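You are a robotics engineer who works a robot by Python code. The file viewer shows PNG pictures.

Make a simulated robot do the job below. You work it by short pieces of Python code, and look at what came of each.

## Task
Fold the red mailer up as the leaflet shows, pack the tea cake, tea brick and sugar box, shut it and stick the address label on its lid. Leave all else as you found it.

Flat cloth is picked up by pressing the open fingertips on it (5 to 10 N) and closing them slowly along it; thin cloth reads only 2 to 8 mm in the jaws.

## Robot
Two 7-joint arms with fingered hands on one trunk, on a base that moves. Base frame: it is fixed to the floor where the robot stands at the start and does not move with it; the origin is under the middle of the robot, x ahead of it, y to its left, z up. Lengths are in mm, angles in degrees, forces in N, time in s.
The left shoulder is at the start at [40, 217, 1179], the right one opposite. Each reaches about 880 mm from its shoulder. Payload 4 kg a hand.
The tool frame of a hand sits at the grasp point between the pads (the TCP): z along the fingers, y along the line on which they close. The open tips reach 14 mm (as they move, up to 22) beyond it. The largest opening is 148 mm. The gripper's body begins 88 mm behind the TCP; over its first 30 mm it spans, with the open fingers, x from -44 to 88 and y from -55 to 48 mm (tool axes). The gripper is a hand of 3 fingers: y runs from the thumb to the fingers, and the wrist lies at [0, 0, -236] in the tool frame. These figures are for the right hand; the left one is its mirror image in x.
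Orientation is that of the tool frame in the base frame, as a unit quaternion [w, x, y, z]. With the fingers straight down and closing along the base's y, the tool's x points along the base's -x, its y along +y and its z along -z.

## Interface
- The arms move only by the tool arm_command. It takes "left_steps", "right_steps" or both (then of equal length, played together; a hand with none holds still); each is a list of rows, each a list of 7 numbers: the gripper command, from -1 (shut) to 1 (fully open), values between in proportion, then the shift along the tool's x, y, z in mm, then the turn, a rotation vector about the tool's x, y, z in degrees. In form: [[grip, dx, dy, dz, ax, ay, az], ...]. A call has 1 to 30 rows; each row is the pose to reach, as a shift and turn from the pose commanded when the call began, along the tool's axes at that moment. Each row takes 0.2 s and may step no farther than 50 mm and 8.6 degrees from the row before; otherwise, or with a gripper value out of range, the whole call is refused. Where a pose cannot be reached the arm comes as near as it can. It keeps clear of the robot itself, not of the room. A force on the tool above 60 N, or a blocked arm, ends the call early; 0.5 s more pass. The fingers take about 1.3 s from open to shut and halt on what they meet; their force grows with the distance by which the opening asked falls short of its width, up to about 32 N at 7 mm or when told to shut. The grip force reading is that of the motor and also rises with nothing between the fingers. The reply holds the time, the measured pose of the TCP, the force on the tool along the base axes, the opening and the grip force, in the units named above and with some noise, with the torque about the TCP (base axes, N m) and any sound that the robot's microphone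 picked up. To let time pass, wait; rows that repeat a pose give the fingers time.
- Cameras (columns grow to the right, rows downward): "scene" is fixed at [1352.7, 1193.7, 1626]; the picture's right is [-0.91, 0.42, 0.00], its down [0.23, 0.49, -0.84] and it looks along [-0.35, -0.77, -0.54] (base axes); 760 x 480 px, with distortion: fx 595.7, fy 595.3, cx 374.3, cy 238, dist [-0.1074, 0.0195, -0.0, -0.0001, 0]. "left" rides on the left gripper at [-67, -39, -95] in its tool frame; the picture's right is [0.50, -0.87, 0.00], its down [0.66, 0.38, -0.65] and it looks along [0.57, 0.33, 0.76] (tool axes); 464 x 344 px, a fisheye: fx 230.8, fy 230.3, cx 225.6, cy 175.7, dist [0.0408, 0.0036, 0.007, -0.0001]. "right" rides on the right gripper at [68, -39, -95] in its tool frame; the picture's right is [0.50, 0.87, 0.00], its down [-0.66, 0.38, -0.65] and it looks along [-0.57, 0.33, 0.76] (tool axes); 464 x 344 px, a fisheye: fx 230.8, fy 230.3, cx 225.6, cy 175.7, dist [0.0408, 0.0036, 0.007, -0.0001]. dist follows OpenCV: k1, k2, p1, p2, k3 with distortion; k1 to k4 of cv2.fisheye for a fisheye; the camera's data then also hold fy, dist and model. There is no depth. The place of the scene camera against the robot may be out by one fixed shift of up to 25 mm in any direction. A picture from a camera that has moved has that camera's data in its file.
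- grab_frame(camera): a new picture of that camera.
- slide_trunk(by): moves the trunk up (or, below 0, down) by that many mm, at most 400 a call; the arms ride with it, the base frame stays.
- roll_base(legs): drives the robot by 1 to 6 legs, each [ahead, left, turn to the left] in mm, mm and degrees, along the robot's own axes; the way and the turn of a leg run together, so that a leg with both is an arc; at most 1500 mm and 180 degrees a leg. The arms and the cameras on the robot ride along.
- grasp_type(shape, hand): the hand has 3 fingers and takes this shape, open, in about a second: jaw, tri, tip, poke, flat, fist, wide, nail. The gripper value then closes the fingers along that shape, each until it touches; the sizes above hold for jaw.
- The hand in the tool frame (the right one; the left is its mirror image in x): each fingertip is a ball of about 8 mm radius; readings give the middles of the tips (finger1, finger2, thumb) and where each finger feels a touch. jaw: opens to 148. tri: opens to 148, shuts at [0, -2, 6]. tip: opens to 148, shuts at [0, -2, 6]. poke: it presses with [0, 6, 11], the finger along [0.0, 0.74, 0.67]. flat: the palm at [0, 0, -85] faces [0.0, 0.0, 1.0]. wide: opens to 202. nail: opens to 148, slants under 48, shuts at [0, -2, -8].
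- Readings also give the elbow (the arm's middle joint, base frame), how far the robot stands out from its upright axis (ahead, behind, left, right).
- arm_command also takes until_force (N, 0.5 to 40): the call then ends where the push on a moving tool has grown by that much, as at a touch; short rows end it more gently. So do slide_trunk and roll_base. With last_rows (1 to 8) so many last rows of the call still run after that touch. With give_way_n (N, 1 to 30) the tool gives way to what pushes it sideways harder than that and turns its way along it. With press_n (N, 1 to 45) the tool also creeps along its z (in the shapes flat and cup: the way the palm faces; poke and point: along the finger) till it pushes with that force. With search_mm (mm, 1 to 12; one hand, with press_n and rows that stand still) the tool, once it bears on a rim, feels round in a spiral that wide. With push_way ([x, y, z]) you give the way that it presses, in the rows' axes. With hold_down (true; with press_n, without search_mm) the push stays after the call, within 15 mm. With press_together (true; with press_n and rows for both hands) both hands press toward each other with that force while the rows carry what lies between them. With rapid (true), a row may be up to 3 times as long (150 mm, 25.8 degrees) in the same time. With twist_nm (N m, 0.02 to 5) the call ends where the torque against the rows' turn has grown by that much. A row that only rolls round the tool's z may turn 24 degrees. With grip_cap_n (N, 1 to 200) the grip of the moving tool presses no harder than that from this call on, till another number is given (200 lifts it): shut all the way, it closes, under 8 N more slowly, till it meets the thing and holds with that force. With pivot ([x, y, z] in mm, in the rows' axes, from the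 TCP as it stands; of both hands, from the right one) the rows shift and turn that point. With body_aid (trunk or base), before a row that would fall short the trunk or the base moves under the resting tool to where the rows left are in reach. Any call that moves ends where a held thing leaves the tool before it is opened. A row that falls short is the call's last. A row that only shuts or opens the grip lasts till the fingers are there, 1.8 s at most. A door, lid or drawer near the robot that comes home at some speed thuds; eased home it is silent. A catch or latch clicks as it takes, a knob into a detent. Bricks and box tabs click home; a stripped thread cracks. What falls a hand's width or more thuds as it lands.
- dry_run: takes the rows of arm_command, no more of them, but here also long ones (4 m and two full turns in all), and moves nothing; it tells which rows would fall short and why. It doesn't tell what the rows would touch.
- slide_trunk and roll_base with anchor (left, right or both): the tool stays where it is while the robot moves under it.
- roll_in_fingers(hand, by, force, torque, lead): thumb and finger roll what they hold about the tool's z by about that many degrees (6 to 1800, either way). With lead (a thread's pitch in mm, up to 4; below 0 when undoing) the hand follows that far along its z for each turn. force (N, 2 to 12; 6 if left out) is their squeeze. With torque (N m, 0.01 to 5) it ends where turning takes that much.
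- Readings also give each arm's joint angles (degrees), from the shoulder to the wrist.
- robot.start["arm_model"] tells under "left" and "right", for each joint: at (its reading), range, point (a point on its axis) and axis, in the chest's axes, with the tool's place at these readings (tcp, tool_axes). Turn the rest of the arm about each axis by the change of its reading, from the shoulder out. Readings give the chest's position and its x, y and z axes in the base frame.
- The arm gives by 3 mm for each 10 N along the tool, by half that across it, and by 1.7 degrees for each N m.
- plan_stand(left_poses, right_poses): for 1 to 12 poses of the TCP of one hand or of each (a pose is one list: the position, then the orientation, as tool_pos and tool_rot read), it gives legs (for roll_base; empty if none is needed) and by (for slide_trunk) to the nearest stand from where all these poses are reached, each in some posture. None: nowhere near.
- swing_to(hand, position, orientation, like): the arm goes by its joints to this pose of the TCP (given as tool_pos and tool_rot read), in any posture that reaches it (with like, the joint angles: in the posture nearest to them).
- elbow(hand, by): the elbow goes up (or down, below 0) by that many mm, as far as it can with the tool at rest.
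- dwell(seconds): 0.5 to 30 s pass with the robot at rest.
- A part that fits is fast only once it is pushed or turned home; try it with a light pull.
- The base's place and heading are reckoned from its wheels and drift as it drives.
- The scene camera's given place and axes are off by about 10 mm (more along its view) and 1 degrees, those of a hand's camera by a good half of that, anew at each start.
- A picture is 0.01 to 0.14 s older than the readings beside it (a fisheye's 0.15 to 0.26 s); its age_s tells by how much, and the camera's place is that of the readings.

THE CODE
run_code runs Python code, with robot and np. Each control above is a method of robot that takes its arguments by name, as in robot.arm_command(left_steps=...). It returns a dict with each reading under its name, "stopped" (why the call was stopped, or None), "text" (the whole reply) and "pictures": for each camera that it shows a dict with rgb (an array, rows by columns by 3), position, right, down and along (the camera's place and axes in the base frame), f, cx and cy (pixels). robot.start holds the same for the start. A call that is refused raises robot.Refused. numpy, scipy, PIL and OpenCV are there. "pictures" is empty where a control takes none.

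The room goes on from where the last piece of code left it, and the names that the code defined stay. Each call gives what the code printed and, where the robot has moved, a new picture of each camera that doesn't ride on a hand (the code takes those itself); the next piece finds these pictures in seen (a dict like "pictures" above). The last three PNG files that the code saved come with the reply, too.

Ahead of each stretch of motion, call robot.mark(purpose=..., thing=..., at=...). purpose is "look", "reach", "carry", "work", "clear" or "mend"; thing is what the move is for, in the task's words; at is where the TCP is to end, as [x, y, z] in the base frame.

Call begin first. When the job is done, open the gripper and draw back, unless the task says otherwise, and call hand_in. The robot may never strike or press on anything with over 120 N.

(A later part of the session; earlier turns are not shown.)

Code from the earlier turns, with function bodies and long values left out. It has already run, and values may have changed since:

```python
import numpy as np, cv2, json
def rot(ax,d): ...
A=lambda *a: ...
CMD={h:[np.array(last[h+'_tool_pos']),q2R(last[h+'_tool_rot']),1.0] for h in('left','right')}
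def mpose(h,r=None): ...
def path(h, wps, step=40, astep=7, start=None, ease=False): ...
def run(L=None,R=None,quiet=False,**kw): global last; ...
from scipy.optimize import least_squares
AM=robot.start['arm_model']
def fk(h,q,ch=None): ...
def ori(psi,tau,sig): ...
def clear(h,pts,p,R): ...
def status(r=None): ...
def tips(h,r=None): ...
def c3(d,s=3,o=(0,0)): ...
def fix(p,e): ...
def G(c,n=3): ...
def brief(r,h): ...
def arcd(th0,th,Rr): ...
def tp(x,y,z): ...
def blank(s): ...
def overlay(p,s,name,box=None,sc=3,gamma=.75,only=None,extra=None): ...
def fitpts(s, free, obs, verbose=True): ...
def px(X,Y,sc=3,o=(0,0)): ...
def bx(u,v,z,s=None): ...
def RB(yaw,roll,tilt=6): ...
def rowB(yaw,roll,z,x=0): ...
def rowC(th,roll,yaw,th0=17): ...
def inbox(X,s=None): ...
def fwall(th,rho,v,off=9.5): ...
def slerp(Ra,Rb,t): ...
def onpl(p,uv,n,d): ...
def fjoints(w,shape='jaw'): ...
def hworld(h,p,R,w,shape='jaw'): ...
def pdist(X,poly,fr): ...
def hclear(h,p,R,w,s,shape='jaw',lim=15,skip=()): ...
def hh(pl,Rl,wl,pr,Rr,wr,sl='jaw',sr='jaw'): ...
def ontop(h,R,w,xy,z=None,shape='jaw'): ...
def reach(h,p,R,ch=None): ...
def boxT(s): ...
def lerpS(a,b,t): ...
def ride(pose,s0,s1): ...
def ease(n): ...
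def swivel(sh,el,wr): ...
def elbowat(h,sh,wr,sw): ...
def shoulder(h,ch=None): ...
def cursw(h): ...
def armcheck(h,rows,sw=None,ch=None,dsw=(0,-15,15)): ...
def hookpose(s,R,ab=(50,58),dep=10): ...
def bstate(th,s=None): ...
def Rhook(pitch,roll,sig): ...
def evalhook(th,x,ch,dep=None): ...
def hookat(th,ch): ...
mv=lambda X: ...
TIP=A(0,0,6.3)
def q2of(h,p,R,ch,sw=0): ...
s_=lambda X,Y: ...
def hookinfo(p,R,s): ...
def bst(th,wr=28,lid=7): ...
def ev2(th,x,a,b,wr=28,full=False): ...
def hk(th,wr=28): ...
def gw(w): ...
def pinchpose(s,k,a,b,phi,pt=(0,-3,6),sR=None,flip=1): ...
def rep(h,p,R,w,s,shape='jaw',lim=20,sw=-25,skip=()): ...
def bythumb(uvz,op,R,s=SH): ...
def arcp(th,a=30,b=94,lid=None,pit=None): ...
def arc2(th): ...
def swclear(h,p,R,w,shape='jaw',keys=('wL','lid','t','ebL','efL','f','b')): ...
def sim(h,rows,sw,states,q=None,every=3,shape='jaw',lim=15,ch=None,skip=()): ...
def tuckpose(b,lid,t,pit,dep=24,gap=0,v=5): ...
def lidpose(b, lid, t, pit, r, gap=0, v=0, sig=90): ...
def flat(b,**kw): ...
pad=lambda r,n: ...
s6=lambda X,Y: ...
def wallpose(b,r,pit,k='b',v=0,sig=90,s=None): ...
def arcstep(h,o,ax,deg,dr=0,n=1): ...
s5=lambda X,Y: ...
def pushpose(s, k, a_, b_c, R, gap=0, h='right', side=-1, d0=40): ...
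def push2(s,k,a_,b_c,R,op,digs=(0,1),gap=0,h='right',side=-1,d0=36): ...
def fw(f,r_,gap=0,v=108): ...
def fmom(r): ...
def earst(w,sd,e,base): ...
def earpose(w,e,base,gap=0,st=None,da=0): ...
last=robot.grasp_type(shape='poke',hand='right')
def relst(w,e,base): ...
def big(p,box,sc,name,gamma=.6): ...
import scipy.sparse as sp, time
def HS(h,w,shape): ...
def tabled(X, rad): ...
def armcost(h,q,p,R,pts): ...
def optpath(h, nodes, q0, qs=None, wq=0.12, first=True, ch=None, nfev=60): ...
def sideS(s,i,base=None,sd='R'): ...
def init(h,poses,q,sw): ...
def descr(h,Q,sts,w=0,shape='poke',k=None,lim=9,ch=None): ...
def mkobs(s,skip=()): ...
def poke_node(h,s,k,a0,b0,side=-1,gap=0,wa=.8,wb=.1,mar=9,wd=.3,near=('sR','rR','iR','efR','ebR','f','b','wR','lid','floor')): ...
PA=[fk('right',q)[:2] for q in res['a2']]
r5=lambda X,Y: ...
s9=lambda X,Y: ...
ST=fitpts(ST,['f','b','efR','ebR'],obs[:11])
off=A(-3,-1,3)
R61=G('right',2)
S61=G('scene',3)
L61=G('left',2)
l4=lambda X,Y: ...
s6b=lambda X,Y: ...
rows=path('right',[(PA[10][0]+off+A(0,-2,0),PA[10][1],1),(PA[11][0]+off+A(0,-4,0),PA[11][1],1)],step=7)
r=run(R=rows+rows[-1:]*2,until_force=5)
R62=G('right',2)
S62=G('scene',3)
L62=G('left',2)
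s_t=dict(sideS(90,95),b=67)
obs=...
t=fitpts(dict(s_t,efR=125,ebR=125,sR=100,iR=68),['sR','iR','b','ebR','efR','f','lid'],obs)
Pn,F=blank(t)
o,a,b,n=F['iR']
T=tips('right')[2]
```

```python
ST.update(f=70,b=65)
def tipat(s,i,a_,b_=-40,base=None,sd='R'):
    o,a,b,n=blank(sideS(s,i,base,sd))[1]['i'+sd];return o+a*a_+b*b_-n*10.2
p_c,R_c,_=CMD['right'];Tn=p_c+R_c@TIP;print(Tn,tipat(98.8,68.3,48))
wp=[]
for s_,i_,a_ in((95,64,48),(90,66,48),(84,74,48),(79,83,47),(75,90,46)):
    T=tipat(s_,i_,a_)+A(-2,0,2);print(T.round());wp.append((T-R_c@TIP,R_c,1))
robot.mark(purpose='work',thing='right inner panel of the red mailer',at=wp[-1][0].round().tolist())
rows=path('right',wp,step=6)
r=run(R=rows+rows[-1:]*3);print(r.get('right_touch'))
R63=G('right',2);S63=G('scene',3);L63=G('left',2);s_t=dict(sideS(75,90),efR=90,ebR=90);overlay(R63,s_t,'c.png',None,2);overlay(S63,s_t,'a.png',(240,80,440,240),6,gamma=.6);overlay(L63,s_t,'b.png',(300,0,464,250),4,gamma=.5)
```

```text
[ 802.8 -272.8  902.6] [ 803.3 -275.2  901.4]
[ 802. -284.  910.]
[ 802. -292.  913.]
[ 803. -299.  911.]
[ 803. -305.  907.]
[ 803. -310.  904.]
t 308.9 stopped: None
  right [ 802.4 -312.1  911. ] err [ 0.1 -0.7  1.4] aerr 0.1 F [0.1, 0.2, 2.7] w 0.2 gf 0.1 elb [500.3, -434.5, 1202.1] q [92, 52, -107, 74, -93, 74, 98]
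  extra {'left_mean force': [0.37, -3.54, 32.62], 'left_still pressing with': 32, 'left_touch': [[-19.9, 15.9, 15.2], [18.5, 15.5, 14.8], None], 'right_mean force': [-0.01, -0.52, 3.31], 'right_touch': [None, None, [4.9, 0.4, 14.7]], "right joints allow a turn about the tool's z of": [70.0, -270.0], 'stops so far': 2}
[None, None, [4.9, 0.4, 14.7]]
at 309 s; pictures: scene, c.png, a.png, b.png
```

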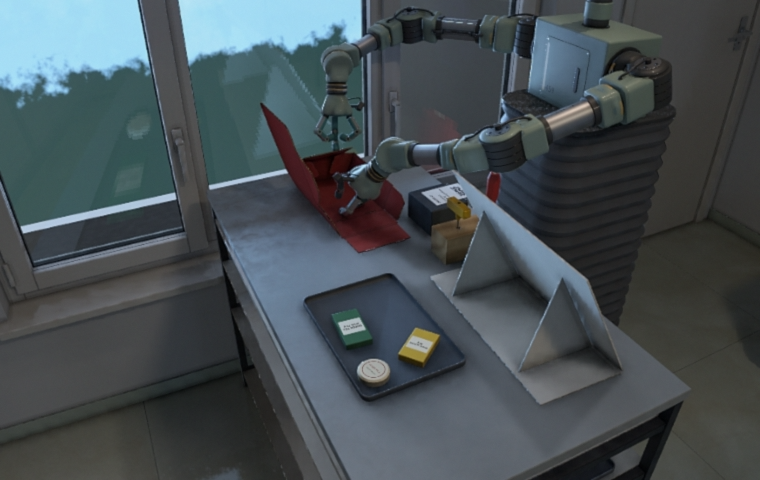

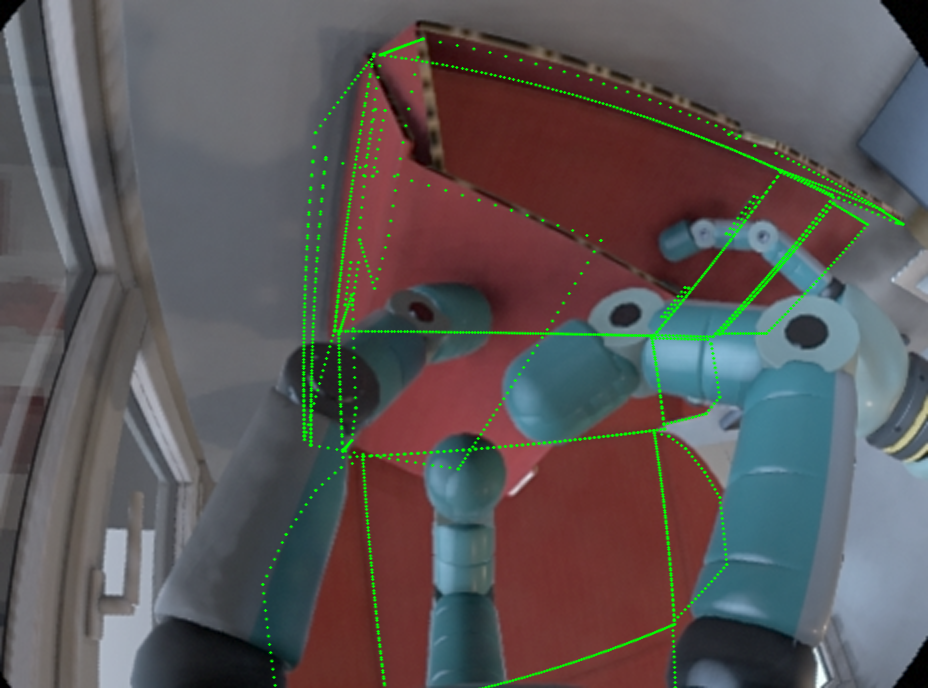

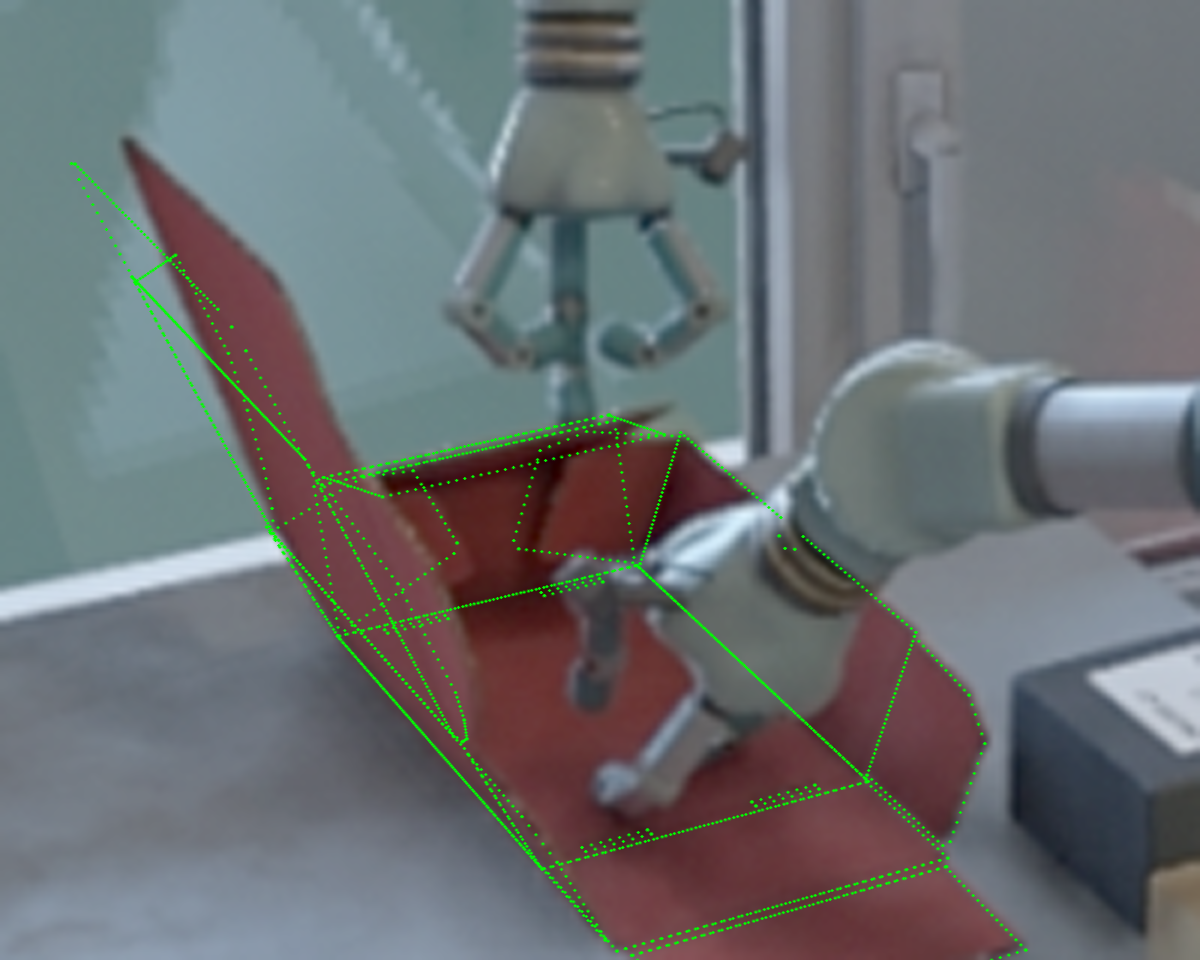

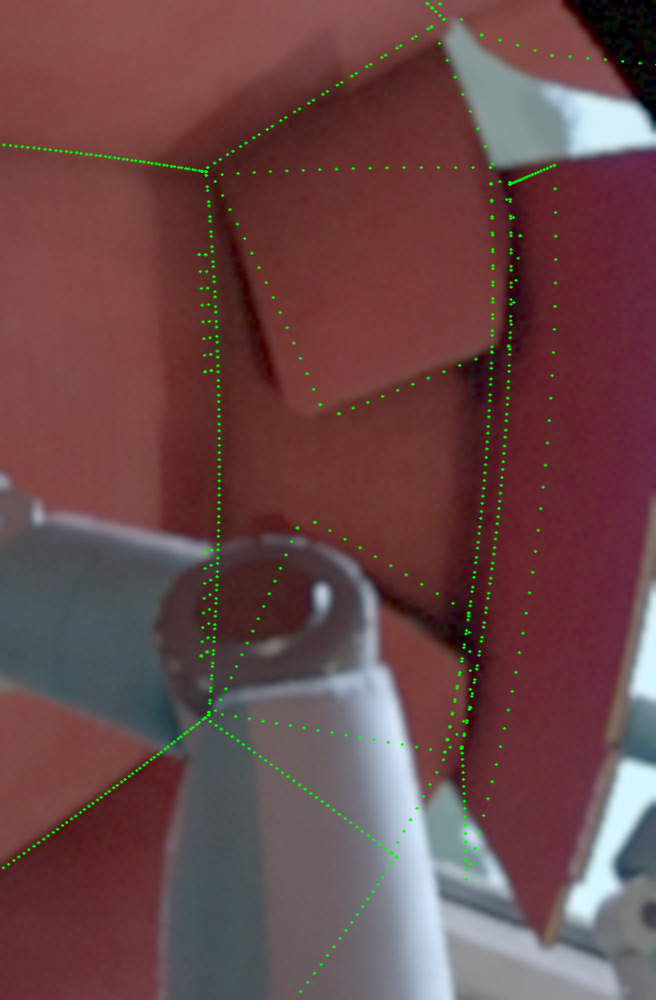

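```python
obs=[(R63,'iR',0,px(411,157,2)),(R63,'iR',('e',0),px(660,285,2)),(L63,'iR',1,l4(548,943)),(L63,'iR',0,l4(462,770)),(L63,'ebR',3,l4(497,345)),(L63,'ebR',2,l4(302,415)),(S63,'t',1,s6b(125,138)),(R63,'efR',('e',4),px(436,165,2)),(R63,'efR',('e',4),px(425,80,2)),(R63,'efR',5,px(417,24,2)),(L63,'lid',0,l4(455,20)),(S63,'iR',1,s6b(672,404))]
t=fitpts(dict(s_t,efR=105,ebR=100,sR=90,iR=58),['sR','iR','b','ebR','efR','f','lid'],obs)
o,a,b,n=blank(t)[1]['iR'];T=tips('right')[2];print('thumb a,n',(T-o)@a,(T-o)@n)
ST.update(f=68,b=68,lid=6,efR=72,ebR=74)
def edgeT(s,i,R,u_=0,back=9,sd='R',base=None):
    o,a,b,n=blank(sideS(s,i,base,sd))[1]['i'+sd];E=o+a*74+b*u_-n*2.2
    return E+back*(R@A(0,.73,.68))-8*(R@A(0,-.68,.73))
Re=rot('z',3.3)@rot('x',16)@ori(0,8,0);p_c,R_c,_=CMD['right']
P1=[(tipat(90,53,40,-32),slerp(R_c,Re,.3),(90,53)),(tipat(90,48,58,-18),slerp(R_c,Re,.65),(90,48)),(tipat(90,47,74,-5),Re,(90,47))]
o,a,b,n=blank(sideS(90,47))[1]['iR'];E=o+a*74-n*2.2;m_=Re@A(0,-.68,.73);w_=-n-m_;w_/=np.linalg.norm(w_)
P1+=[(E+8*w_,Re,(90,47)),(edgeT(90,47,Re,0,0),Re,(90,47)),(edgeT(90,47,Re),Re,(90,47))]
P2=[(edgeT(s_,i_,Re),Re,(s_,i_)) for s_,i_ in((86,54),(82,63),(79,74),(78,84))]
for T,R,si in P1+P2: print(si,T.round(),hclear('right',T-R@TIP,R,0,sideS(*si),'poke',8))
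```

```text
{'sR': 91.3, 'iR': 57.9, 'b': 66.7, 'ebR': 105.2, 'efR': 105.0, 'f': 67.1, 'lid': 8.2} res [-0.3  7.  -3.4 -1.5  0.1 -2.6  2.1 -3.2  0.9  0.3  0.1  0.5  2.4  0.3 -1.4  3.1  0.3 -4.5 -1.   0.4 -0.2]
thumb a,n 29.093986179136184 -9.113169825179025
(90, 53) [ 813. -306.  915.] {'iR': (0, 'tip2')}
(90, 48) [ 826. -295.  929.] {'iR': (0, 'tip2')}
(90, 47) [ 839. -284.  941.] {'iR': (0, 'tip2')}
(90, 47) [ 843. -279.  943.] {'iR': (0, 'tip2')}
(90, 47) [ 842. -274.  942.] {'iR': (-1, 'tip2')}
(90, 47) [ 843. -266.  938.] {'iR': (-1, 'f2.2')}
(86, 54) [ 843. -269.  935.] {'iR': (-1, 'f2.2')}
(82, 63) [ 843. -270.  929.] {'iR': (-1, 'f2.2')}
(79, 74) [ 843. -268.  920.] {'iR': (-1, 'f2.2')}
(78, 84) [ 843. -264.  909.] {'iR': (0, 'f2.2')}
at 309 s; pictures: none, as the robot has not moved
```

```python
robot.mark(purpose='work',thing='right inner panel of the red mailer',at=(P1[-1][0]-Re@TIP).round().tolist())
rows=path('right',[(T-R@TIP,R,1) for T,R,_ in P1],step=12)
r=run(R=rows+rows[-1:]*2);print(r.get('right_touch'))
R64=G('right',2);S64=G('scene',3);L64=G('left',2);s_t=dict(sideS(90,47),efR=100,ebR=100);overlay(R64,s_t,'c.png',None,2);overlay(S64,s_t,'a.png',(240,80,440,240),6,gamma=.6);overlay(L64,s_t,'b.png',(300,0,464,250),4,gamma=.5)
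```

```text
t 311.3 stopped: None
  right [ 842.9 -268.2  941.4] err [ 0.8 -0.1 -2.4] aerr 0.3 F [0.0, 0.1, -0.4] w 0.2 gf 0.0 elb [541.2, -390.9, 1209.8] q [94, 42, -106, 63, -90, 81, 79]
  extra {'left_mean force': [-0.23, -4.09, 32.35], 'left_still pressing with': 32, 'left_touch': [[-18.3, 16.0, 15.0], [19.6, 16.7, 15.2], None], 'right_mean force': [0.05, -0.42, -0.04], "right joints allow a turn about the tool's z of": [90.0, -250.0], 'stops so far': 2}
None
at 312 s; pictures: scene, c.png, a.png, b.png
```

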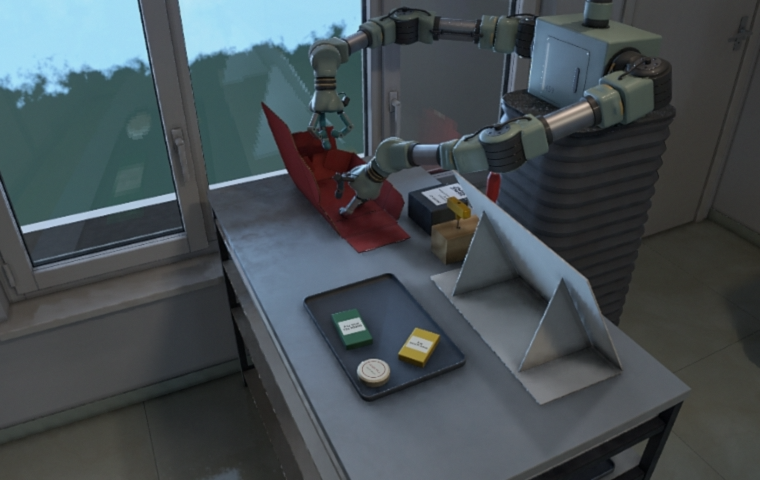

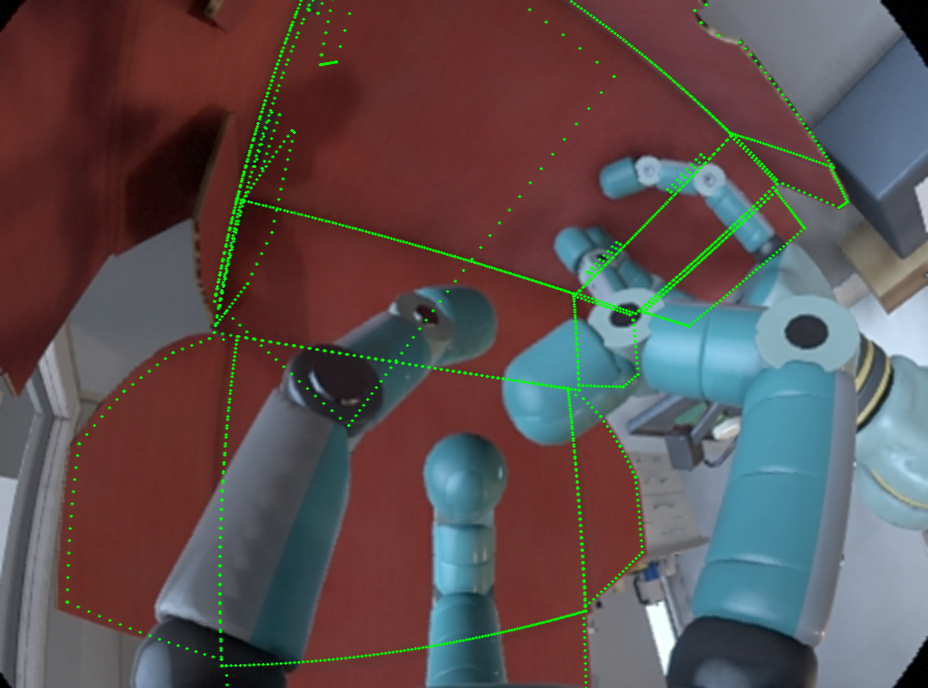

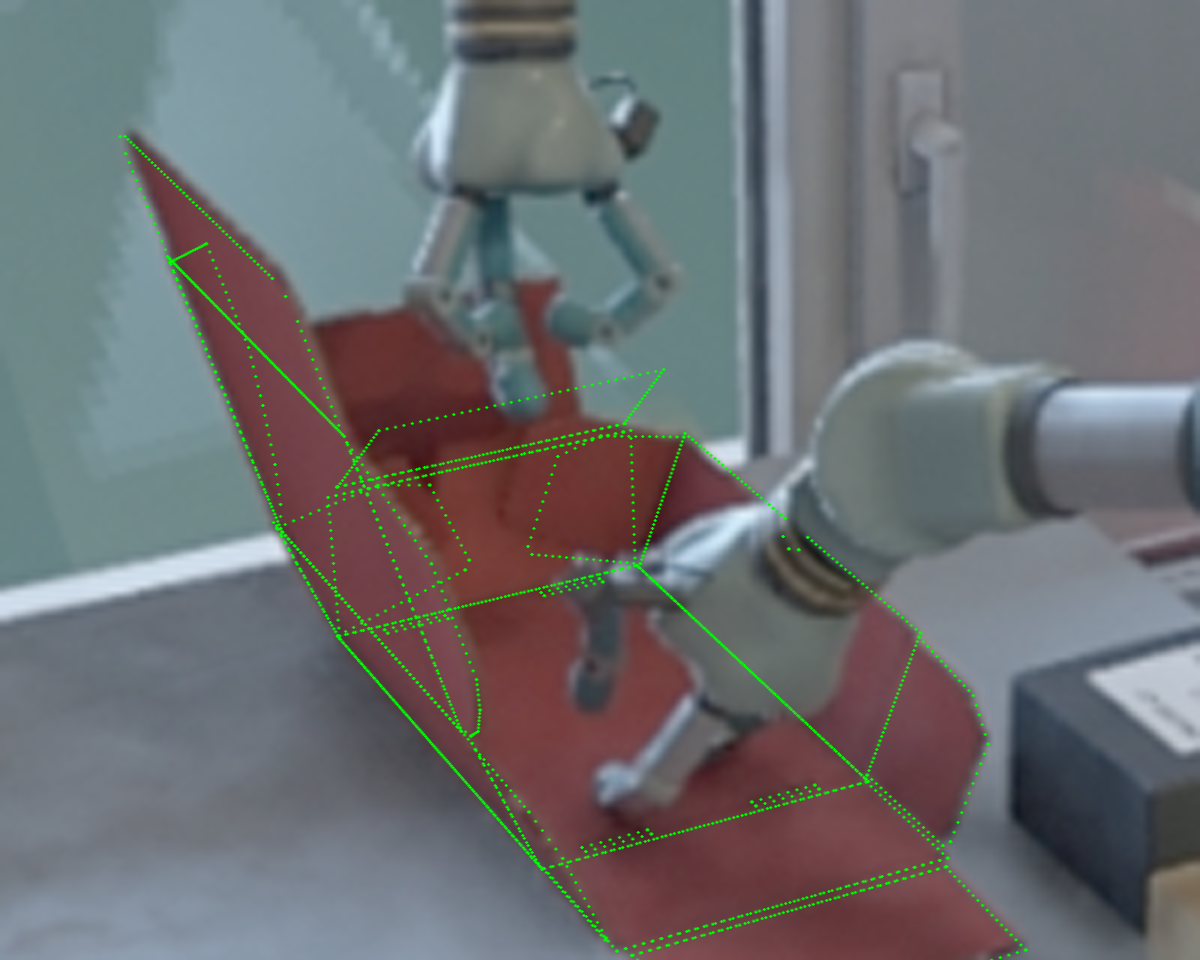

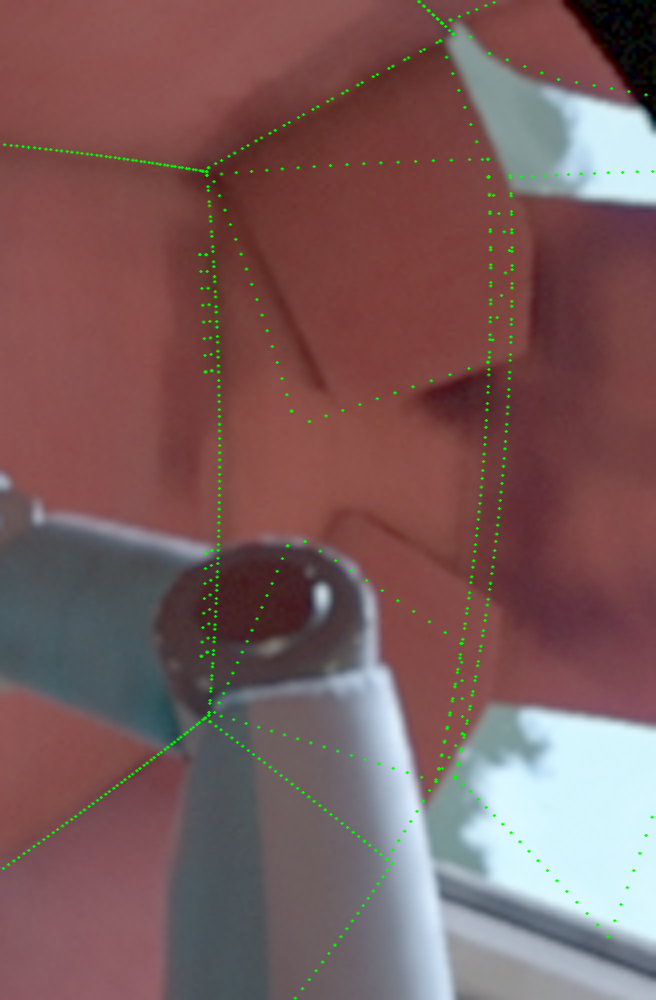

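```python
from scipy.optimize import minimize
def earpts(top4=69.,top3=56.):
    P=[]
    outl=np.array([(0,71.5),(52,top4),(74,top3),(74,6),(70,2),(0,2)])
    for i in range(5):
        n=int(np.linalg.norm(outl[i+1]-outl[i])/4)+1
        P+=list(np.linspace(outl[i],outl[i+1],n,endpoint=False))
    return np.array(P)
EP=earpts()
def earX(w,e):
    # local: x inward from the wall's hinge, y inward from the ear's hinge, z up
    w,d=np.radians(w),np.radians(e-90);a=A(-np.cos(w),0,np.sin(w));n=A(np.sin(w),0,np.cos(w));ea=n*np.cos(d)+A(0,1,0)*np.sin(d)
    return EP[:,:1]*ea+EP[:,1:]*a
def planes(s,i):
    out=[];o=A(0,-2.5,0)
    for ang,L,x0 in((s,75,1),(s+i/2,6,5),(s+i,74,5.5)):
        t=np.radians(ang);a=A(0,-np.cos(t),np.sin(t));n=A(0,np.sin(t),np.cos(t));out.append((o,a,n,L,x0));o=o+a*L
    return out
def contacts(X,pl):
    C=[]
    for j,(o,a,n,L,x0) in enumerate(pl):
        d=(X-o)@n-(1.1 if j==0 else .5);al=(X-o)@a;m=(d<0)&(d>-4)&(al>-1)&(al<L+1)&(X[:,0]>x0-2)
        if m.any(): k=np.where(m)[0][d[m].argmin()];C.append((j,k,-d[k]))
    k=X[:,2].argmin()
    if X[k,2]<0: C.append((3,k,-X[k,2]))
    return C
def earsim(traj,w,e,w0,kw,fw,mu=.4,ke=.85,e0=70,K=8.,verbose=True):
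    pl0=planes(*traj[0]);out=[]
    for s,i in traj[1:]:
        pl=planes(s,i);X0=earX(w,e);x=A(w,e);N={}
        for it in range(5):
            def E(y):
                X=earX(*y);en=np.radians(1)*(.5*kw*(y[0]-w0)**2+.5*ke*(y[1]-e0)**2+fw*np.hypot(y[0]-w,.02)+4*np.hypot(y[1]-e,.02))
                for j,k,p in contacts(X,pl): en+=.5*K*p*p
                for (j,k),n_ in N.items():
                    if j==3: sl=(X[k]-X0[k])[:2]
                    else: sl=A(X[k,0]-X0[k,0],(X[k]-pl[j][0])@pl[j][1]-(X0[k]-pl0[j][0])@pl0[j][1])
                    en+=mu*n_*np.sqrt(sl@sl+1e-4)
                return en
            x=minimize(E,x,method='Nelder-Mead',options=dict(initial_simplex=[x,x+[.4,0],x+[0,.6]],xatol=.01,fatol=1e-4,maxfev=70)).x
            Nn={(j,k):K*p for j,k,p in contacts(earX(*x),pl)}
            N={k:(.5*v+.5*N.get(k,v)) for k,v in Nn.items()}
        w,e=x;pl0=pl;out.append((s,i,w,e,sum(v for k,v in N.items() if k[0] in(1,2))))
    return np.array(out)
def densify(w,st=1.5):
    out=[w[0]]
    for a,b in zip(w,w[1:]):
        n=int(max(abs(b[0]-a[0]),abs(b[1]-a[1]))/st)+1;out+=[tuple(np.array(a)+(np.array(b)-a)*k/n) for k in range(1,n+1)]
    return out
def rp(o,n=9): print('  ',' | '.join('s%d i%d w%d e%d N%.1f'%tuple(r) for r in o[np.linspace(0,len(o)-1,n).astype(int)]),' Nmax %.1f'%o[:,4].max())
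t0=time.time()
for mu in(.25,.43):
    print('mu',mu,'first pass (seen: b 64.5->68, e 114 then 127)');rp(earsim(densify([(50,16),(86,20),(95,49),(99,68)],2),64.5,74,71,2,13,mu))
    for sp_ in(88,82,75):
        print(' second pass s',sp_);rp(earsim(densify([(52,22),(sp_,62),(sp_,165)],2),68,72,71,2.4,12,mu),12)
print(time.time()-t0)
```

```text
mu 0.25 first pass (seen: b 64.5->68, e 114 then 127)
   s51 i16 w64 e73 N0.0 | s61 i17 w64 e75 N0.0 | s70 i18 w64 e79 N0.0 | s82 i19 w64 e85 N0.0 | s87 i25 w65 e87 N0.0 | s90 i35 w65 e94 N0.6 | s94 i47 w66 e102 N1.0 | s96 i56 w68 e107 N1.4 | s99 i68 w71 e114 N2.3  Nmax 2.3
 second pass s 88
   s53 i23 w68 e72 N0.0 | s64 i35 w68 e77 N0.0 | s76 i48 w68 e83 N0.0 | s86 i60 w68 e90 N0.9 | s88 i73 w71 e96 N1.4 | s88 i85 w75 e94 N1.1 | s88 i99 w77 e89 N1.7 | s88 i111 w78 e89 N1.8 | s88 i125 w79 e90 N1.8 | s88 i137 w80 e90 N1.8 | s88 i151 w81 e90 N1.6 | s88 i165 w82 e90 N1.5  Nmax 1.8
 second pass s 82
   s53 i23 w67 e72 N0.0 | s62 i35 w68 e76 N0.0 | s72 i48 w67 e81 N0.0 | s80 i60 w67 e85 N0.0 | s82 i73 w69 e87 N1.1 | s82 i85 w73 e89 N1.3 | s82 i99 w78 e86 N1.5 | s82 i111 w80 e87 N2.2 | s82 i125 w83 e87 N3.0 | s82 i137 w85 e87 N6.6 | s82 i151 w85 e87 N24.8 | s82 i165 w85 e87 N26.1  Nmax 29.4
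 second pass s 75
   s53 i23 w68 e72 N0.0 | s59 i35 w68 e75 N0.0 | s67 i48 w67 e79 N0.0 | s73 i60 w67 e82 N0.0 | s75 i73 w68 e82 N0.0 | s75 i85 w70 e84 N1.2 | s75 i99 w77 e85 N1.7 | s75 i111 w82 e86 N2.1 | s75 i125 w86 e87 N14.0 | s75 i137 w87 e87 N19.6 | s75 i151 w92 e87 N26.7 | s75 i165 w92 e88 N23.4  Nmax 29.4
mu 0.43 first pass (seen: b 64.5->68, e 114 then 127)
   s51 i16 w64 e73 N0.0 | s61 i17 w64 e75 N0.0 | s70 i18 w64 e79 N0.0 | s82 i19 w64 e85 N0.0 | s87 i25 w64 e87 N0.0 | s90 i35 w65 e94 N0.7 | s94 i47 w66 e102 N1.2 | s96 i56 w67 e108 N1.8 | s99 i68 w70 e115 N3.4  Nmax 3.4
 second pass s 88
   s53 i23 w67 e72 N0.0 | s64 i35 w67 e77 N0.0 | s76 i48 w67 e83 N0.0 | s86 i60 w68 e90 N1.2 | s88 i73 w70 e97 N2.2 | s88 i85 w73 e99 N2.3 | s88 i99 w77 e89 N1.4 | s88 i111 w78 e89 N2.9 | s88 i125 w79 e90 N3.0 | s88 i137 w79 e90 N3.0 | s88 i151 w80 e90 N2.6 | s88 i165 w81 e90 N2.3  Nmax 3.1
 second pass s 82
   s53 i23 w67 e72 N0.0 | s62 i35 w67 e76 N0.0 | s72 i48 w67 e81 N0.0 | s80 i60 w67 e85 N0.0 | s82 i73 w69 e88 N1.6 | s82 i85 w72 e92 N2.3 | s82 i99 w78 e91 N1.8 | s82 i111 w80 e87 N2.4 | s82 i125 w82 e87 N6.0 | s82 i137 w83 e87 N12.4 | s82 i151 w83 e87 N25.0 | s82 i165 w84 e87 N26.1  Nmax 29.4
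 second pass s 75
   s53 i23 w67 e72 N0.0 | s59 i35 w67 e75 N0.0 | s67 i48 w67 e79 N0.0 | s73 i60 w67 e82 N0.0 | s75 i73 w67 e82 N0.0 | s75 i85 w69 e85 N1.9 | s75 i99 w77 e88 N2.3 | s75 i111 w82 e86 N2.9 | s75 i125 w86 e87 N14.1 | s75 i137 w87 e86 N20.9 | s75 i151 w88 e86 N22.1 | s75 i165 w89 e88 N16.6  Nmax 29.7
15.023616790771484
at 312 s; pictures: none, as the robot has not moved
```

```python
s_t=dict(sideS(52,20));overlay(R64,s_t,'c.png',None,2,only=['sR','iR','rR','efR','ebR'])
obs=[(R64,'iR',2,px(18,392,2)),(R64,'iR',3,px(112,255,2)),(S64,'iR',1,s6b(558,279)),(L64,'iR',0,l4(490,704)),(R64,'ebR',3,px(222,115,2)),(L64,'ebR',3,l4(528,352)),(L64,'efR',3,l4(502,602))]
t=fitpts(s_t,['sR','iR','ebR','efR'],obs)
def HSi(h,w,shape='jaw'):
    w=float(np.clip(w,0,147.99));w0=int(w//4*4);a,tag=HS(h,w0,shape);b,_=HS(h,w0+4,shape);return a+(b-a)*(w-w0)/4,tag
def optpath8(h,nodes,X0,wq=.1,ww=.05,ch=None,nfev=50):
    N=len(nodes);M=8
    def nr(i,x):
        p,R,pts=fk(h,x[:7],ch);return np.concatenate([nodes[i](p,R,x[7]),armcost(h,x[:7],p,R,pts)])
    sizes=[len(nr(i,X0[i])) for i in range(N)];off=np.r_[0,np.cumsum(sizes)];W=np.r_[[wq]*7,ww]
    def sm(Q): return np.r_[(W*np.diff(Q,axis=0)).ravel(),(2*W*np.diff(Q,2,axis=0)).ravel()]
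    def f(x):
        Q=x.reshape(N,M);return np.concatenate([nr(i,Q[i]) for i in range(N)]+[sm(Q)])
    Js=np.array([sm(e.reshape(N,M)) for e in np.eye(N*M)]).T
    def jac(x):
        Q=x.reshape(N,M);J=np.zeros((off[-1],N*M))
        for i in range(N):
            r0=nr(i,Q[i])
            for j in range(M):
                q=Q[i].copy();q[j]+=.02;J[off[i]:off[i+1],i*M+j]=(nr(i,q)-r0)/.02
        return np.vstack([J,Js])
    o=least_squares(f,np.array(X0).ravel(),jac,max_nfev=nfev);return o.x.reshape(N,M),o.cost
def roll_node(h,s,sd,af,gap=0,at=None,tg=None,w0=None,u0=-10,other=None,wpar=6):
    ob=mkobs(s);ki,ks='i'+sd,'s'+sd;o,a,b,n=ob[ki][1];o2,a2,b2,n2=ob[ks][1];_,tag=HS(h,0,'jaw')
    fd=np.isin(tag,['tip0','tip1','f0.2','f1.2']);td=np.isin(tag,['tip2','f2.2']);i0,i1,i2=[np.where(tag=='tip%d'%k)[0][0] for k in range(3)]
    near=(ks,'r'+sd,ki,'ef'+sd,'eb'+sd,'f','b','w'+sd,'lid','floor')
    def r(p,R,w):
        S_,_=HSi(h,w);X=S_[:,:3]@R.T+p;rad=S_[:,3];c=(X[i0]+X[i1])/2-o;amax=max((X[i0]-o)@a,(X[i1]-o)@a)
        out=[[.8*(amax-af),.1*(c@b-u0),.3*(-(c@n)-10.2-gap),wpar*(R[:,0]@n),wpar*.5*(R[:,0]@a),max(0,w-140),max(0,6-w)]]
        if w0 is not None: out.append([.15*(w-w0)])
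        if at is not None: out.append([.3*((X[i2]-o2)@a2-at),1.2*(-((X[i2]-o2)@n2)-10.2-tg)])
        for kk in near:
            dd=pdist(X,*ob[kk])-rad;m=np.full(len(X),7.)
            if kk==ki: m[fd]=gap;m[np.isin(tag,['f0.1','f1.1'])]=gap+1;m[td]=2;out.append([1.5*(dd[fd].min()-gap)])
            if kk in(ks,'r'+sd,'ef'+sd,'eb'+sd): m[td]=0 if at is not None else 5;m[fd]=3;m[tag=='f2.1']=2
            out.append(.9*np.maximum(0,m-dd))
        out.append(.6*np.maximum(0,6-tabled(X,rad)));out.append(.5*np.maximum(0,-548-(X[:,1]-rad)))
        if other is not None: out.append(.5*np.maximum(0,12-(np.linalg.norm(X[:,None]-other[0][None],axis=2)-other[1][None]).min(1)+rad))
        return np.concatenate(out)
    return r
def sideS2(s,i,base=None,sd='R'):
    base=base or ST;d=dict(base);d['s'+sd]=s;d['i'+sd]=i
    for w in'fb':
        d['e'+w+sd]=np.interp(s,[50,88],[base['e'+w+sd],89]);d[w]=max(base[w],np.interp(i,[65,100,170],[60,77,83]))
    return d
SC=[(52,20,60,8,None,None,50,20),(54,22,60,0,None,None,50,20),(63,36,61,0,None,None,60,20),(72,50,62,0,None,None,72,20),(78,65,62,0,None,None,84,22),(81,80,61,0,None,None,88,24),(83,95,60,0,62,3,None,24),(87,112,58,0,52,0,None,14),(89,132,56,0,42,0,None,4),(90,155,54,0,32,0,None,0),(90,178,52,0,26,0,None,0)]
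stsC=[sideS2(c[0],c[1]) for c in SC];Lh=hworld('left',*mpose('left'),36)[:2]
nodes=[roll_node('right',s,'R',c[2],c[3],c[4],c[5],c[6],other=Lh) for s,c in zip(stsC,SC)]
poses=[];ws=[50,50,60,72,84,88,86,78,62,42,20]
for s,c,w in zip(stsC,SC,ws):
    R=rot('z',3.3)@rot('x',c[7])@ori(0,8,0);o,a,b,n=blank(s)[1]['iR'];poses.append((o+a*c[2]-b*10-n*(10+c[3])-R@A(0,(w/2+8)/2,6),R))
q0=np.array(last['right_joint angles'],float);X0=np.c_[init('right',poses,q0,cursw('right')),ws]
t0=time.time();XC,c=optpath8('right',nodes,X0);print(c,time.time()-t0)
def descr8(h,XC,sts,sd,ch=None):
    descr(h,XC[:,:7],sts,XC[:,7],'jaw',lim=7,ch=ch)
    for x,s in zip(XC,sts):
        p,R,_=fk(h,x[:7],ch);S_,tag=HSi(h,x[7]);X=S_[:,:3]@R.T+p;F=blank(s)[1];o,a,b,n=F['i'+sd];o2,a2,b2,n2=F['s'+sd]
        f=lambda k,fr:[int(round((X[tag==k][0]-fr[0])@e)) for e in fr[1:]]
        print('  w %.0f'%x[7],f('tip0',F['i'+sd]),f('tip1',F['i'+sd]),'thumb',f('tip2',F['s'+sd]),'reach',reach(h,p,R,ch))
descr8('right',XC,stsC,'R')
```

```text
{'sR': 51.9, 'iR': 26.8, 'ebR': 85.3, 'efR': 70.2} res [ -0.4   2.5  -0.6   0.3   0.2  -1.1 -11.   -1.7  -0.4  52.2  -6.5   2.1  -4.5   2.4]
16.095740142966495 16.138428211212158
0 [ 837. -443.  914.] pit 8 rol 12 y [-0.   1.   0.2] [87, 39, -108, 21, -85, 93, 34] el [ 554. -375. 1175.] tab 99 ymin -547  {}
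1 [ 837. -427.  920.] pit 9 rol 15 y [-0.1  1.   0.3] [88, 40, -107, 25, -84, 94, 36] el [ 549. -382. 1179.] tab 101 ymin -543  {'iR': (0, 'f1.2')}
2 [ 841. -390.  931.] pit 7 rol 18 y [-0.1  0.9  0.3] [89, 40, -106, 30, -84, 95, 39] el [ 550. -380. 1186.] tab 105 ymin -518  {'iR': (0, 'tip1')}
3 [ 839. -358.  932.] pit 5 rol 20 y [-0.1  0.9  0.3] [90, 39, -106, 34, -84, 96, 44] el [ 552. -378. 1189.] tab 103 ymin -493  {'iR': (0, 'tip0')}
4 [ 836. -331.  924.] pit 3 rol 21 y [-0.   0.9  0.4] [89, 39, -105, 38, -84, 95, 50] el [ 554. -375. 1185.] tab 92 ymin -471  {'iR': (0, 'tip0')}
5 [ 831. -316.  908.] pit 2 rol 22 y [0.  0.9 0.4] [87, 39, -104, 40, -84, 93, 57] el [ 553. -376. 1177.] tab 74 ymin -458  {'iR': (0, 'tip0')}
6 [ 827. -310.  890.] pit 2 rol 21 y [0.1 0.9 0.4] [85, 40, -103, 44, -85, 90, 64] el [ 550. -379. 1168.] tab 57 ymin -449  {'sR': (3, 'tip2'), 'iR': (0, 'tip0')}
7 [ 830. -303.  872.] pit 2 rol 16 y [0.1 1.  0.3] [85, 39, -104, 48, -89, 85, 70] el [ 552. -376. 1165.] tab 44 ymin -421  {'efR': (3, 'tip2'), 'sR': (0, 'tip2'), 'iR': (0, 'tip1')}
8 [ 835. -304.  855.] pit 3 rol 9 y [0.1 1.  0.2] [85, 37, -106, 51, -95, 81, 76] el [ 557. -369. 1165.] tab 34 ymin -393  {'efR': (2, 'tip2'), 'sR': (0, 'tip2'), 'iR': (0, 'tip1')}
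9 [ 835. -312.  841.] pit 3 rol 3 y [0.  1.  0.1] [85, 37, -108, 54, -100, 78, 81] el [ 558. -368. 1163.] tab 25 ymin -381  {'efR': (1, 'tip2'), 'sR': (0, 'tip2'), 'iR': (0, 'tip1')}
10 [ 835. -325.  833.] pit 4 rol -1 y [ 0.  1. -0.] [85, 37, -111, 57, -104, 76, 85] el [ 557. -369. 1164.] tab 17 ymin -383  {'efR': (1, 'tip2'), 'sR': (0, 'tip2'), 'iR': (0, 'tip1')}
  w 50 [52, -44, -28] [60, 12, -25] thumb [164, -14, -49] reach 643
  w 54 [51, -45, -16] [61, 15, -13] thumb [157, -12, -41] reach 640
  w 62 [51, -43, -10] [61, 24, -10] thumb [141, -5, -31] reach 637
  w 72 [53, -48, -10] [62, 28, -13] thumb [124, -5, -26] reach 632
  w 82 [58, -54, -10] [62, 31, -14] thumb [104, -9, -20] reach 628
  w 87 [61, -58, -10] [57, 31, -14] thumb [84, -16, -15] reach 624
  w 86 [60, -59, -10] [50, 29, -11] thumb [65, -23, -13] reach 619
  w 79 [58, -53, -11] [50, 29, -10] thumb [51, -18, -10] reach 612
  w 68 [56, -45, -11] [50, 28, -10] thumb [41, -12, -10] reach 606
  w 47 [54, -37, -10] [50, 17, -10] thumb [31, -11, -10] reach 600
  w 22 [52, -27, -11] [49, 6, -10] thumb [26, -11, -10] reach 595
at 312 s; pictures: c.png
```

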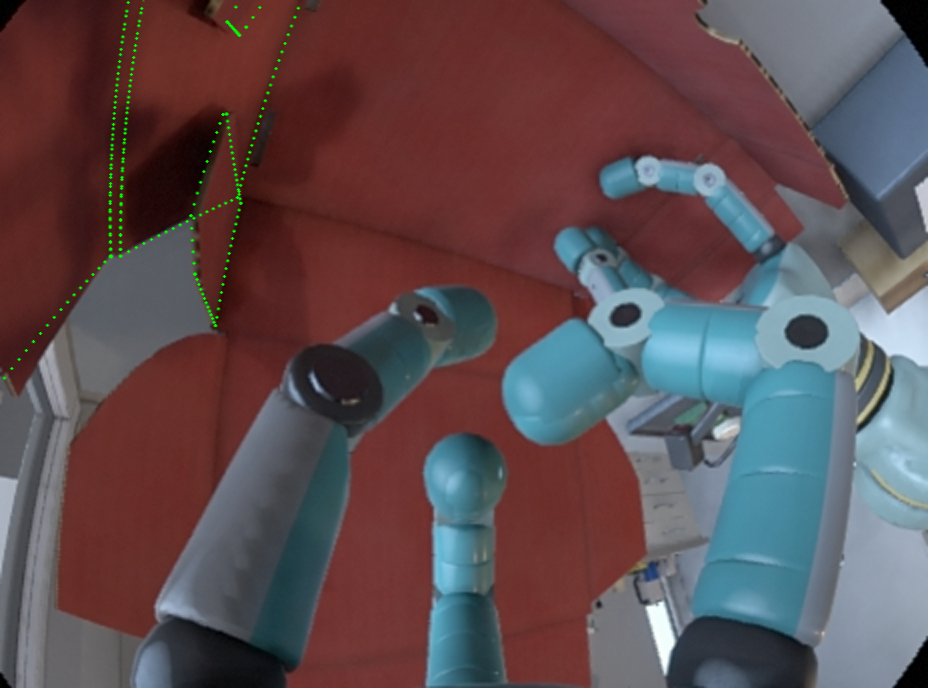

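```python
def armcost(h,q,p,R,pts):
    rg=np.array(AM[h]['range']);out=[.6*np.maximum(0,rg[:,0]+12-q),.6*np.maximum(0,q-rg[:,1]+12)]
    if h=='right': out.append([.5*max(0,-478-pts[3][1]),.5*max(0,-495-pts[5][1])])
    else:
        c=clear(h,pts,p,R);out.append([.3*max(0,30-c[k]) for k in('sd','T','leaf','disp')])
    out.append([.3*max(0,50-q[3])])
    return np.concatenate(out)
SC[0]=(52,26,58,7,None,None,50,20);SC[1]=(55,28,58,0,None,None,50,20);SC[2]=(63,38,60,0,None,None,60,20)
stsC=[sideS2(c[0],c[1]) for c in SC]
nodes=[roll_node('right',s,'R',c[2],c[3],c[4],c[5],c[6],other=Lh,u0=-14) for s,c in zip(stsC,SC)]
XC,c=optpath8('right',nodes,XC);print(c);descr8('right',XC,stsC,'R')
PC=[(*fk('right',x[:7])[:2],gw(x[7])) for x in XC]
p_c,R_c,_=CMD['right'];print(hclear('right',p_c,R_c,148,stsC[0],'jaw',40),hh(*mpose('left'),36,p_c,R_c,148))
wp=[(A(835,-310,962),slerp(R_c,PC[0][1],.3),gw(110)),(A(826,-380,968),slerp(R_c,PC[0][1],.65),gw(65)),(A(822,-432,958),PC[0][1],PC[0][2]),(PC[0][0]+A(0,-3,20),PC[0][1],PC[0][2]),PC[0]]
rowsA=path('right',wp,step=30,start=(p_c,R_c,1.));q=sim('right',rowsA,cursw('right'),stsC[0],every=1,lim=25)
print([int((hworld('right',p,R,(g+1)*74)[0][:,1]-hworld('right',p,R,(g+1)*74)[1]).min()) for p,R,g in rowsA])
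```

```text
15.721618521745215
0 [ 828. -433.  912.] pit 16 rol 14 y [-0.1  1.   0.2] [90, 52, -108, 49, -80, 74, 52] el [ 498. -439. 1189.] tab 93 ymin -547  {'iR': (6, 'f1.1')}
1 [ 832. -417.  920.] pit 14 rol 14 y [-0.1  1.   0.2] [91, 50, -108, 49, -83, 78, 53] el [ 506. -431. 1193.] tab 99 ymin -530  {'iR': (0, 'f1.1')}
2 [ 836. -389.  929.] pit 11 rol 14 y [-0.1  1.   0.2] [92, 48, -107, 49, -86, 82, 54] el [ 518. -419. 1199.] tab 106 ymin -503  {'iR': (0, 'tip1')}
3 [ 836. -359.  932.] pit 8 rol 15 y [-0.1  1.   0.3] [92, 45, -106, 50, -88, 86, 55] el [ 530. -407. 1200.] tab 107 ymin -476  {'iR': (0, 'tip0')}
4 [ 831. -334.  925.] pit 5 rol 17 y [-0.1  1.   0.3] [90, 43, -104, 49, -88, 89, 58] el [ 537. -398. 1192.] tab 96 ymin -459  {'iR': (0, 'tip0')}
5 [ 826. -316.  910.] pit 3 rol 20 y [0.  0.9 0.4] [87, 42, -102, 49, -88, 90, 62] el [ 540. -393. 1180.] tab 78 ymin -451  {'iR': (0, 'tip0')}
6 [ 821. -310.  890.] pit 2 rol 21 y [0.1 0.9 0.4] [85, 42, -101, 48, -88, 89, 66] el [ 542. -390. 1168.] tab 58 ymin -447  {'sR': (3, 'tip2'), 'rR': (7, 'tip2'), 'iR': (0, 'tip0')}
7 [ 828. -302.  872.] pit 2 rol 15 y [0.1 1.  0.3] [85, 39, -102, 49, -92, 86, 70] el [ 552. -376. 1165.] tab 45 ymin -416  {'efR': (3, 'tip2'), 'sR': (0, 'tip2'), 'iR': (0, 'tip1')}
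8 [ 832. -304.  855.] pit 2 rol 8 y [0.  1.  0.1] [85, 37, -105, 51, -98, 83, 75] el [ 558. -367. 1163.] tab 35 ymin -389  {'efR': (2, 'tip2'), 'sR': (0, 'tip2'), 'iR': (0, 'tip1')}
9 [ 831. -313.  841.] pit 2 rol 2 y [0.  1.  0.1] [84, 37, -107, 54, -102, 80, 80] el [ 558. -367. 1161.] tab 24 ymin -381  {'efR': (1, 'tip2'), 'sR': (0, 'tip2'), 'iR': (0, 'tip1')}
10 [ 832. -325.  833.] pit 3 rol -1 y [ 0.  1. -0.] [85, 37, -109, 56, -106, 78, 84] el [ 557. -369. 1161.] tab 17 ymin -384  {'efR': (1, 'tip2'), 'sR': (0, 'tip2'), 'iR': (0, 'tip1')}
  w 52 [41, -52, -24] [58, 5, -21] thumb [156, -20, -44] reach 611
  w 55 [43, -49, -15] [59, 10, -12] thumb [151, -16, -36] reach 611
  w 62 [45, -48, -11] [60, 18, -10] thumb [142, -9, -30] reach 610
  w 72 [48, -51, -10] [62, 24, -13] thumb [128, -6, -28] reach 609
  w 82 [54, -58, -10] [62, 25, -16] thumb [109, -11, -23] reach 610
  w 87 [61, -64, -10] [60, 25, -16] thumb [87, -20, -14] reach 611
  w 86 [60, -66, -10] [51, 22, -11] thumb [66, -28, -13] reach 612
  w 80 [58, -57, -11] [52, 26, -10] thumb [52, -20, -10] reach 610
  w 68 [56, -48, -10] [52, 25, -10] thumb [41, -14, -10] reach 606
  w 47 [54, -41, -10] [51, 13, -10] thumb [31, -15, -10] reach 600
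  w 22 [52, -30, -11] [50, 3, -10] thumb [25, -15, -10] reach 596
{'iR': (38, 'tip2')} (100, 'f2.0', 'tip1')
0 [ 839. -289.  953.] 581 [95, 44, -106, 63, -90, 81, 77] 0.0 el [ 532. -403. 1216.] {'ymin': -473, 'disp': 299} {}
1 [ 835. -310.  962.] 580 [97, 47, -107, 63, -90, 81, 75] 0.0 el [ 521. -415. 1221.] {'ymin': -484, 'disp': 318} {'iR': (19, 'f2.2')}
2 [ 832. -333.  964.] 582 [97, 49, -107, 63, -89, 81, 71] 0.0 el [ 513. -424. 1222.] {'ymin': -493, 'disp': 336} {'iR': (5, 'tip2')}
3 [ 829. -357.  966.] 585 [97, 50, -108, 61, -88, 81, 68] 0.0 el [ 504. -431. 1222.] {'ymin': -501, 'disp': 355} {'iR': (0, 'tip2')}
4 [ 826. -380.  968.] 589 [97, 52, -108, 59, -88, 81, 64] 0.0 el [ 497. -438. 1222.] {'ymin': -508, 'disp': 374} {'iR': (14, 'tip2')}
5 [ 824. -406.  963.] 595 [96, 53, -108, 57, -86, 80, 60] 0.0 el [ 490. -444. 1217.] {'ymin': -520, 'disp': 393} {'iR': (11, 'tip0')}
6 [ 822. -432.  958.] 602 [95, 55, -107, 54, -85, 80, 55] 0.0 el [ 485. -449. 1211.] {'ymin': -545, 'disp': 404} {'iR': (8, 'tip0')}
7 [ 828. -436.  932.] 611 [91, 53, -105, 49, -84, 78, 52] 0.0 el [ 495. -441. 1194.] {'ymin': -550, 'disp': 398} {'iR': (9, 'f0.1')}
8 [ 828. -433.  912.] 611 [88, 52, -103, 49, -84, 76, 52] 0.0 el [ 496. -440. 1183.] {'ymin': -547, 'disp': 395} {'iR': (6, 'f1.1')}
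[-406, -426, -449, -472, -495, -520, -545, -550, -547]
at 312 s; pictures: none, as the robot has not moved
```

```python
robot.mark(purpose='reach',thing='right inner panel of the red mailer',at=PC[0][0].round().tolist())
last=robot.grasp_type(shape='jaw',hand='right');CMD['right'][2]=1.
wp=[(A(836,-305,980),slerp(R_c,PC[0][1],.25),gw(110)),(A(826,-375,986),slerp(R_c,PC[0][1],.6),gw(70)),(A(822,-428,968),PC[0][1],PC[0][2]),(PC[0][0]+A(-2,-3,24),PC[0][1],PC[0][2]),PC[0]]
rowsA=path('right',wp,step=30)
print([hclear('right',p,R,(g+1)*74,stsC[0],'jaw',12) for p,R,g in rowsA])
r=run(R=rowsA);status();print(r.get('right_touch'))
robot.mark(purpose='work',thing='right inner panel of the red mailer',at=PC[4][0].round().tolist())
r=run(R=path('right',PC[1:5],step=13)+[PC[4]]*2);print(r.get('right_touch'))
R65=G('right',2);S65=G('scene',3);L65=G('left',2);s_t=stsC[4];overlay(R65,s_t,'c.png',None,2);overlay(S65,s_t,'a.png',(240,80,440,240),6,gamma=.6);overlay(L65,s_t,'b.png',(300,0,464,250),4,gamma=.5)
```

```text
[{}, {}, {}, {}, {}, {}, {}, {'iR': (6, 'tip0')}, {'iR': (9, 'f0.1')}, {'iR': (6, 'f1.1')}]
t 315.1 stopped: None
  right [ 828.9 -433.6  910.5] err [ 0.6 -0.3 -1.6] aerr 0.4 F [-0.4, -0.6, -0.4] w 52.4 gf 0.0 elb [493.6, -442.4, 1184.4] q [88, 54, -102, 50, -85, 77, 53]
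  extra {'left_still pressing with': 32, 'left_touch': [[-19.3, 16.2, 15.1], [19.2, 16.0, 14.9], None], "right joints allow a turn about the tool's z of": [120.0, -220.0], 'stops so far': 2}
left {'sd': 23, 'T': 56, 'leaf': 50, 'disp': 59, 'ymin': -132}
right {'sd': 443, 'T': 506, 'leaf': 560, 'disp': 396, 'ymin': -548}
None
t 318.4 stopped: None
  right [ 832.2 -334.7  922.7] err [ 0.8 -0.8 -2. ] aerr 0.5 F [0.8, -1.6, 1.6] w 82.2 gf 0.0 elb [537.5, -400.8, 1194.0] q [91, 44, -105, 51, -87, 88, 58]
  extra {'left_mean force': [-0.87, -3.2, 32.99], 'left_still pressing with': 32, 'left_touch': [[-20.5, 16.7, 15.1], [17.5, 16.1, 14.8], None], 'right_mean force': [0.5, -0.88, 0.5], 'right_touch': [[42.1, 29.0, 14.8], None, None], "right joints allow a turn about the tool's z of": [110.0, -230.0], 'stops so far': 2}
[[42.1, 29.0, 14.8], None, None]
at 318 s; pictures: scene, c.png, a.png, b.png
```

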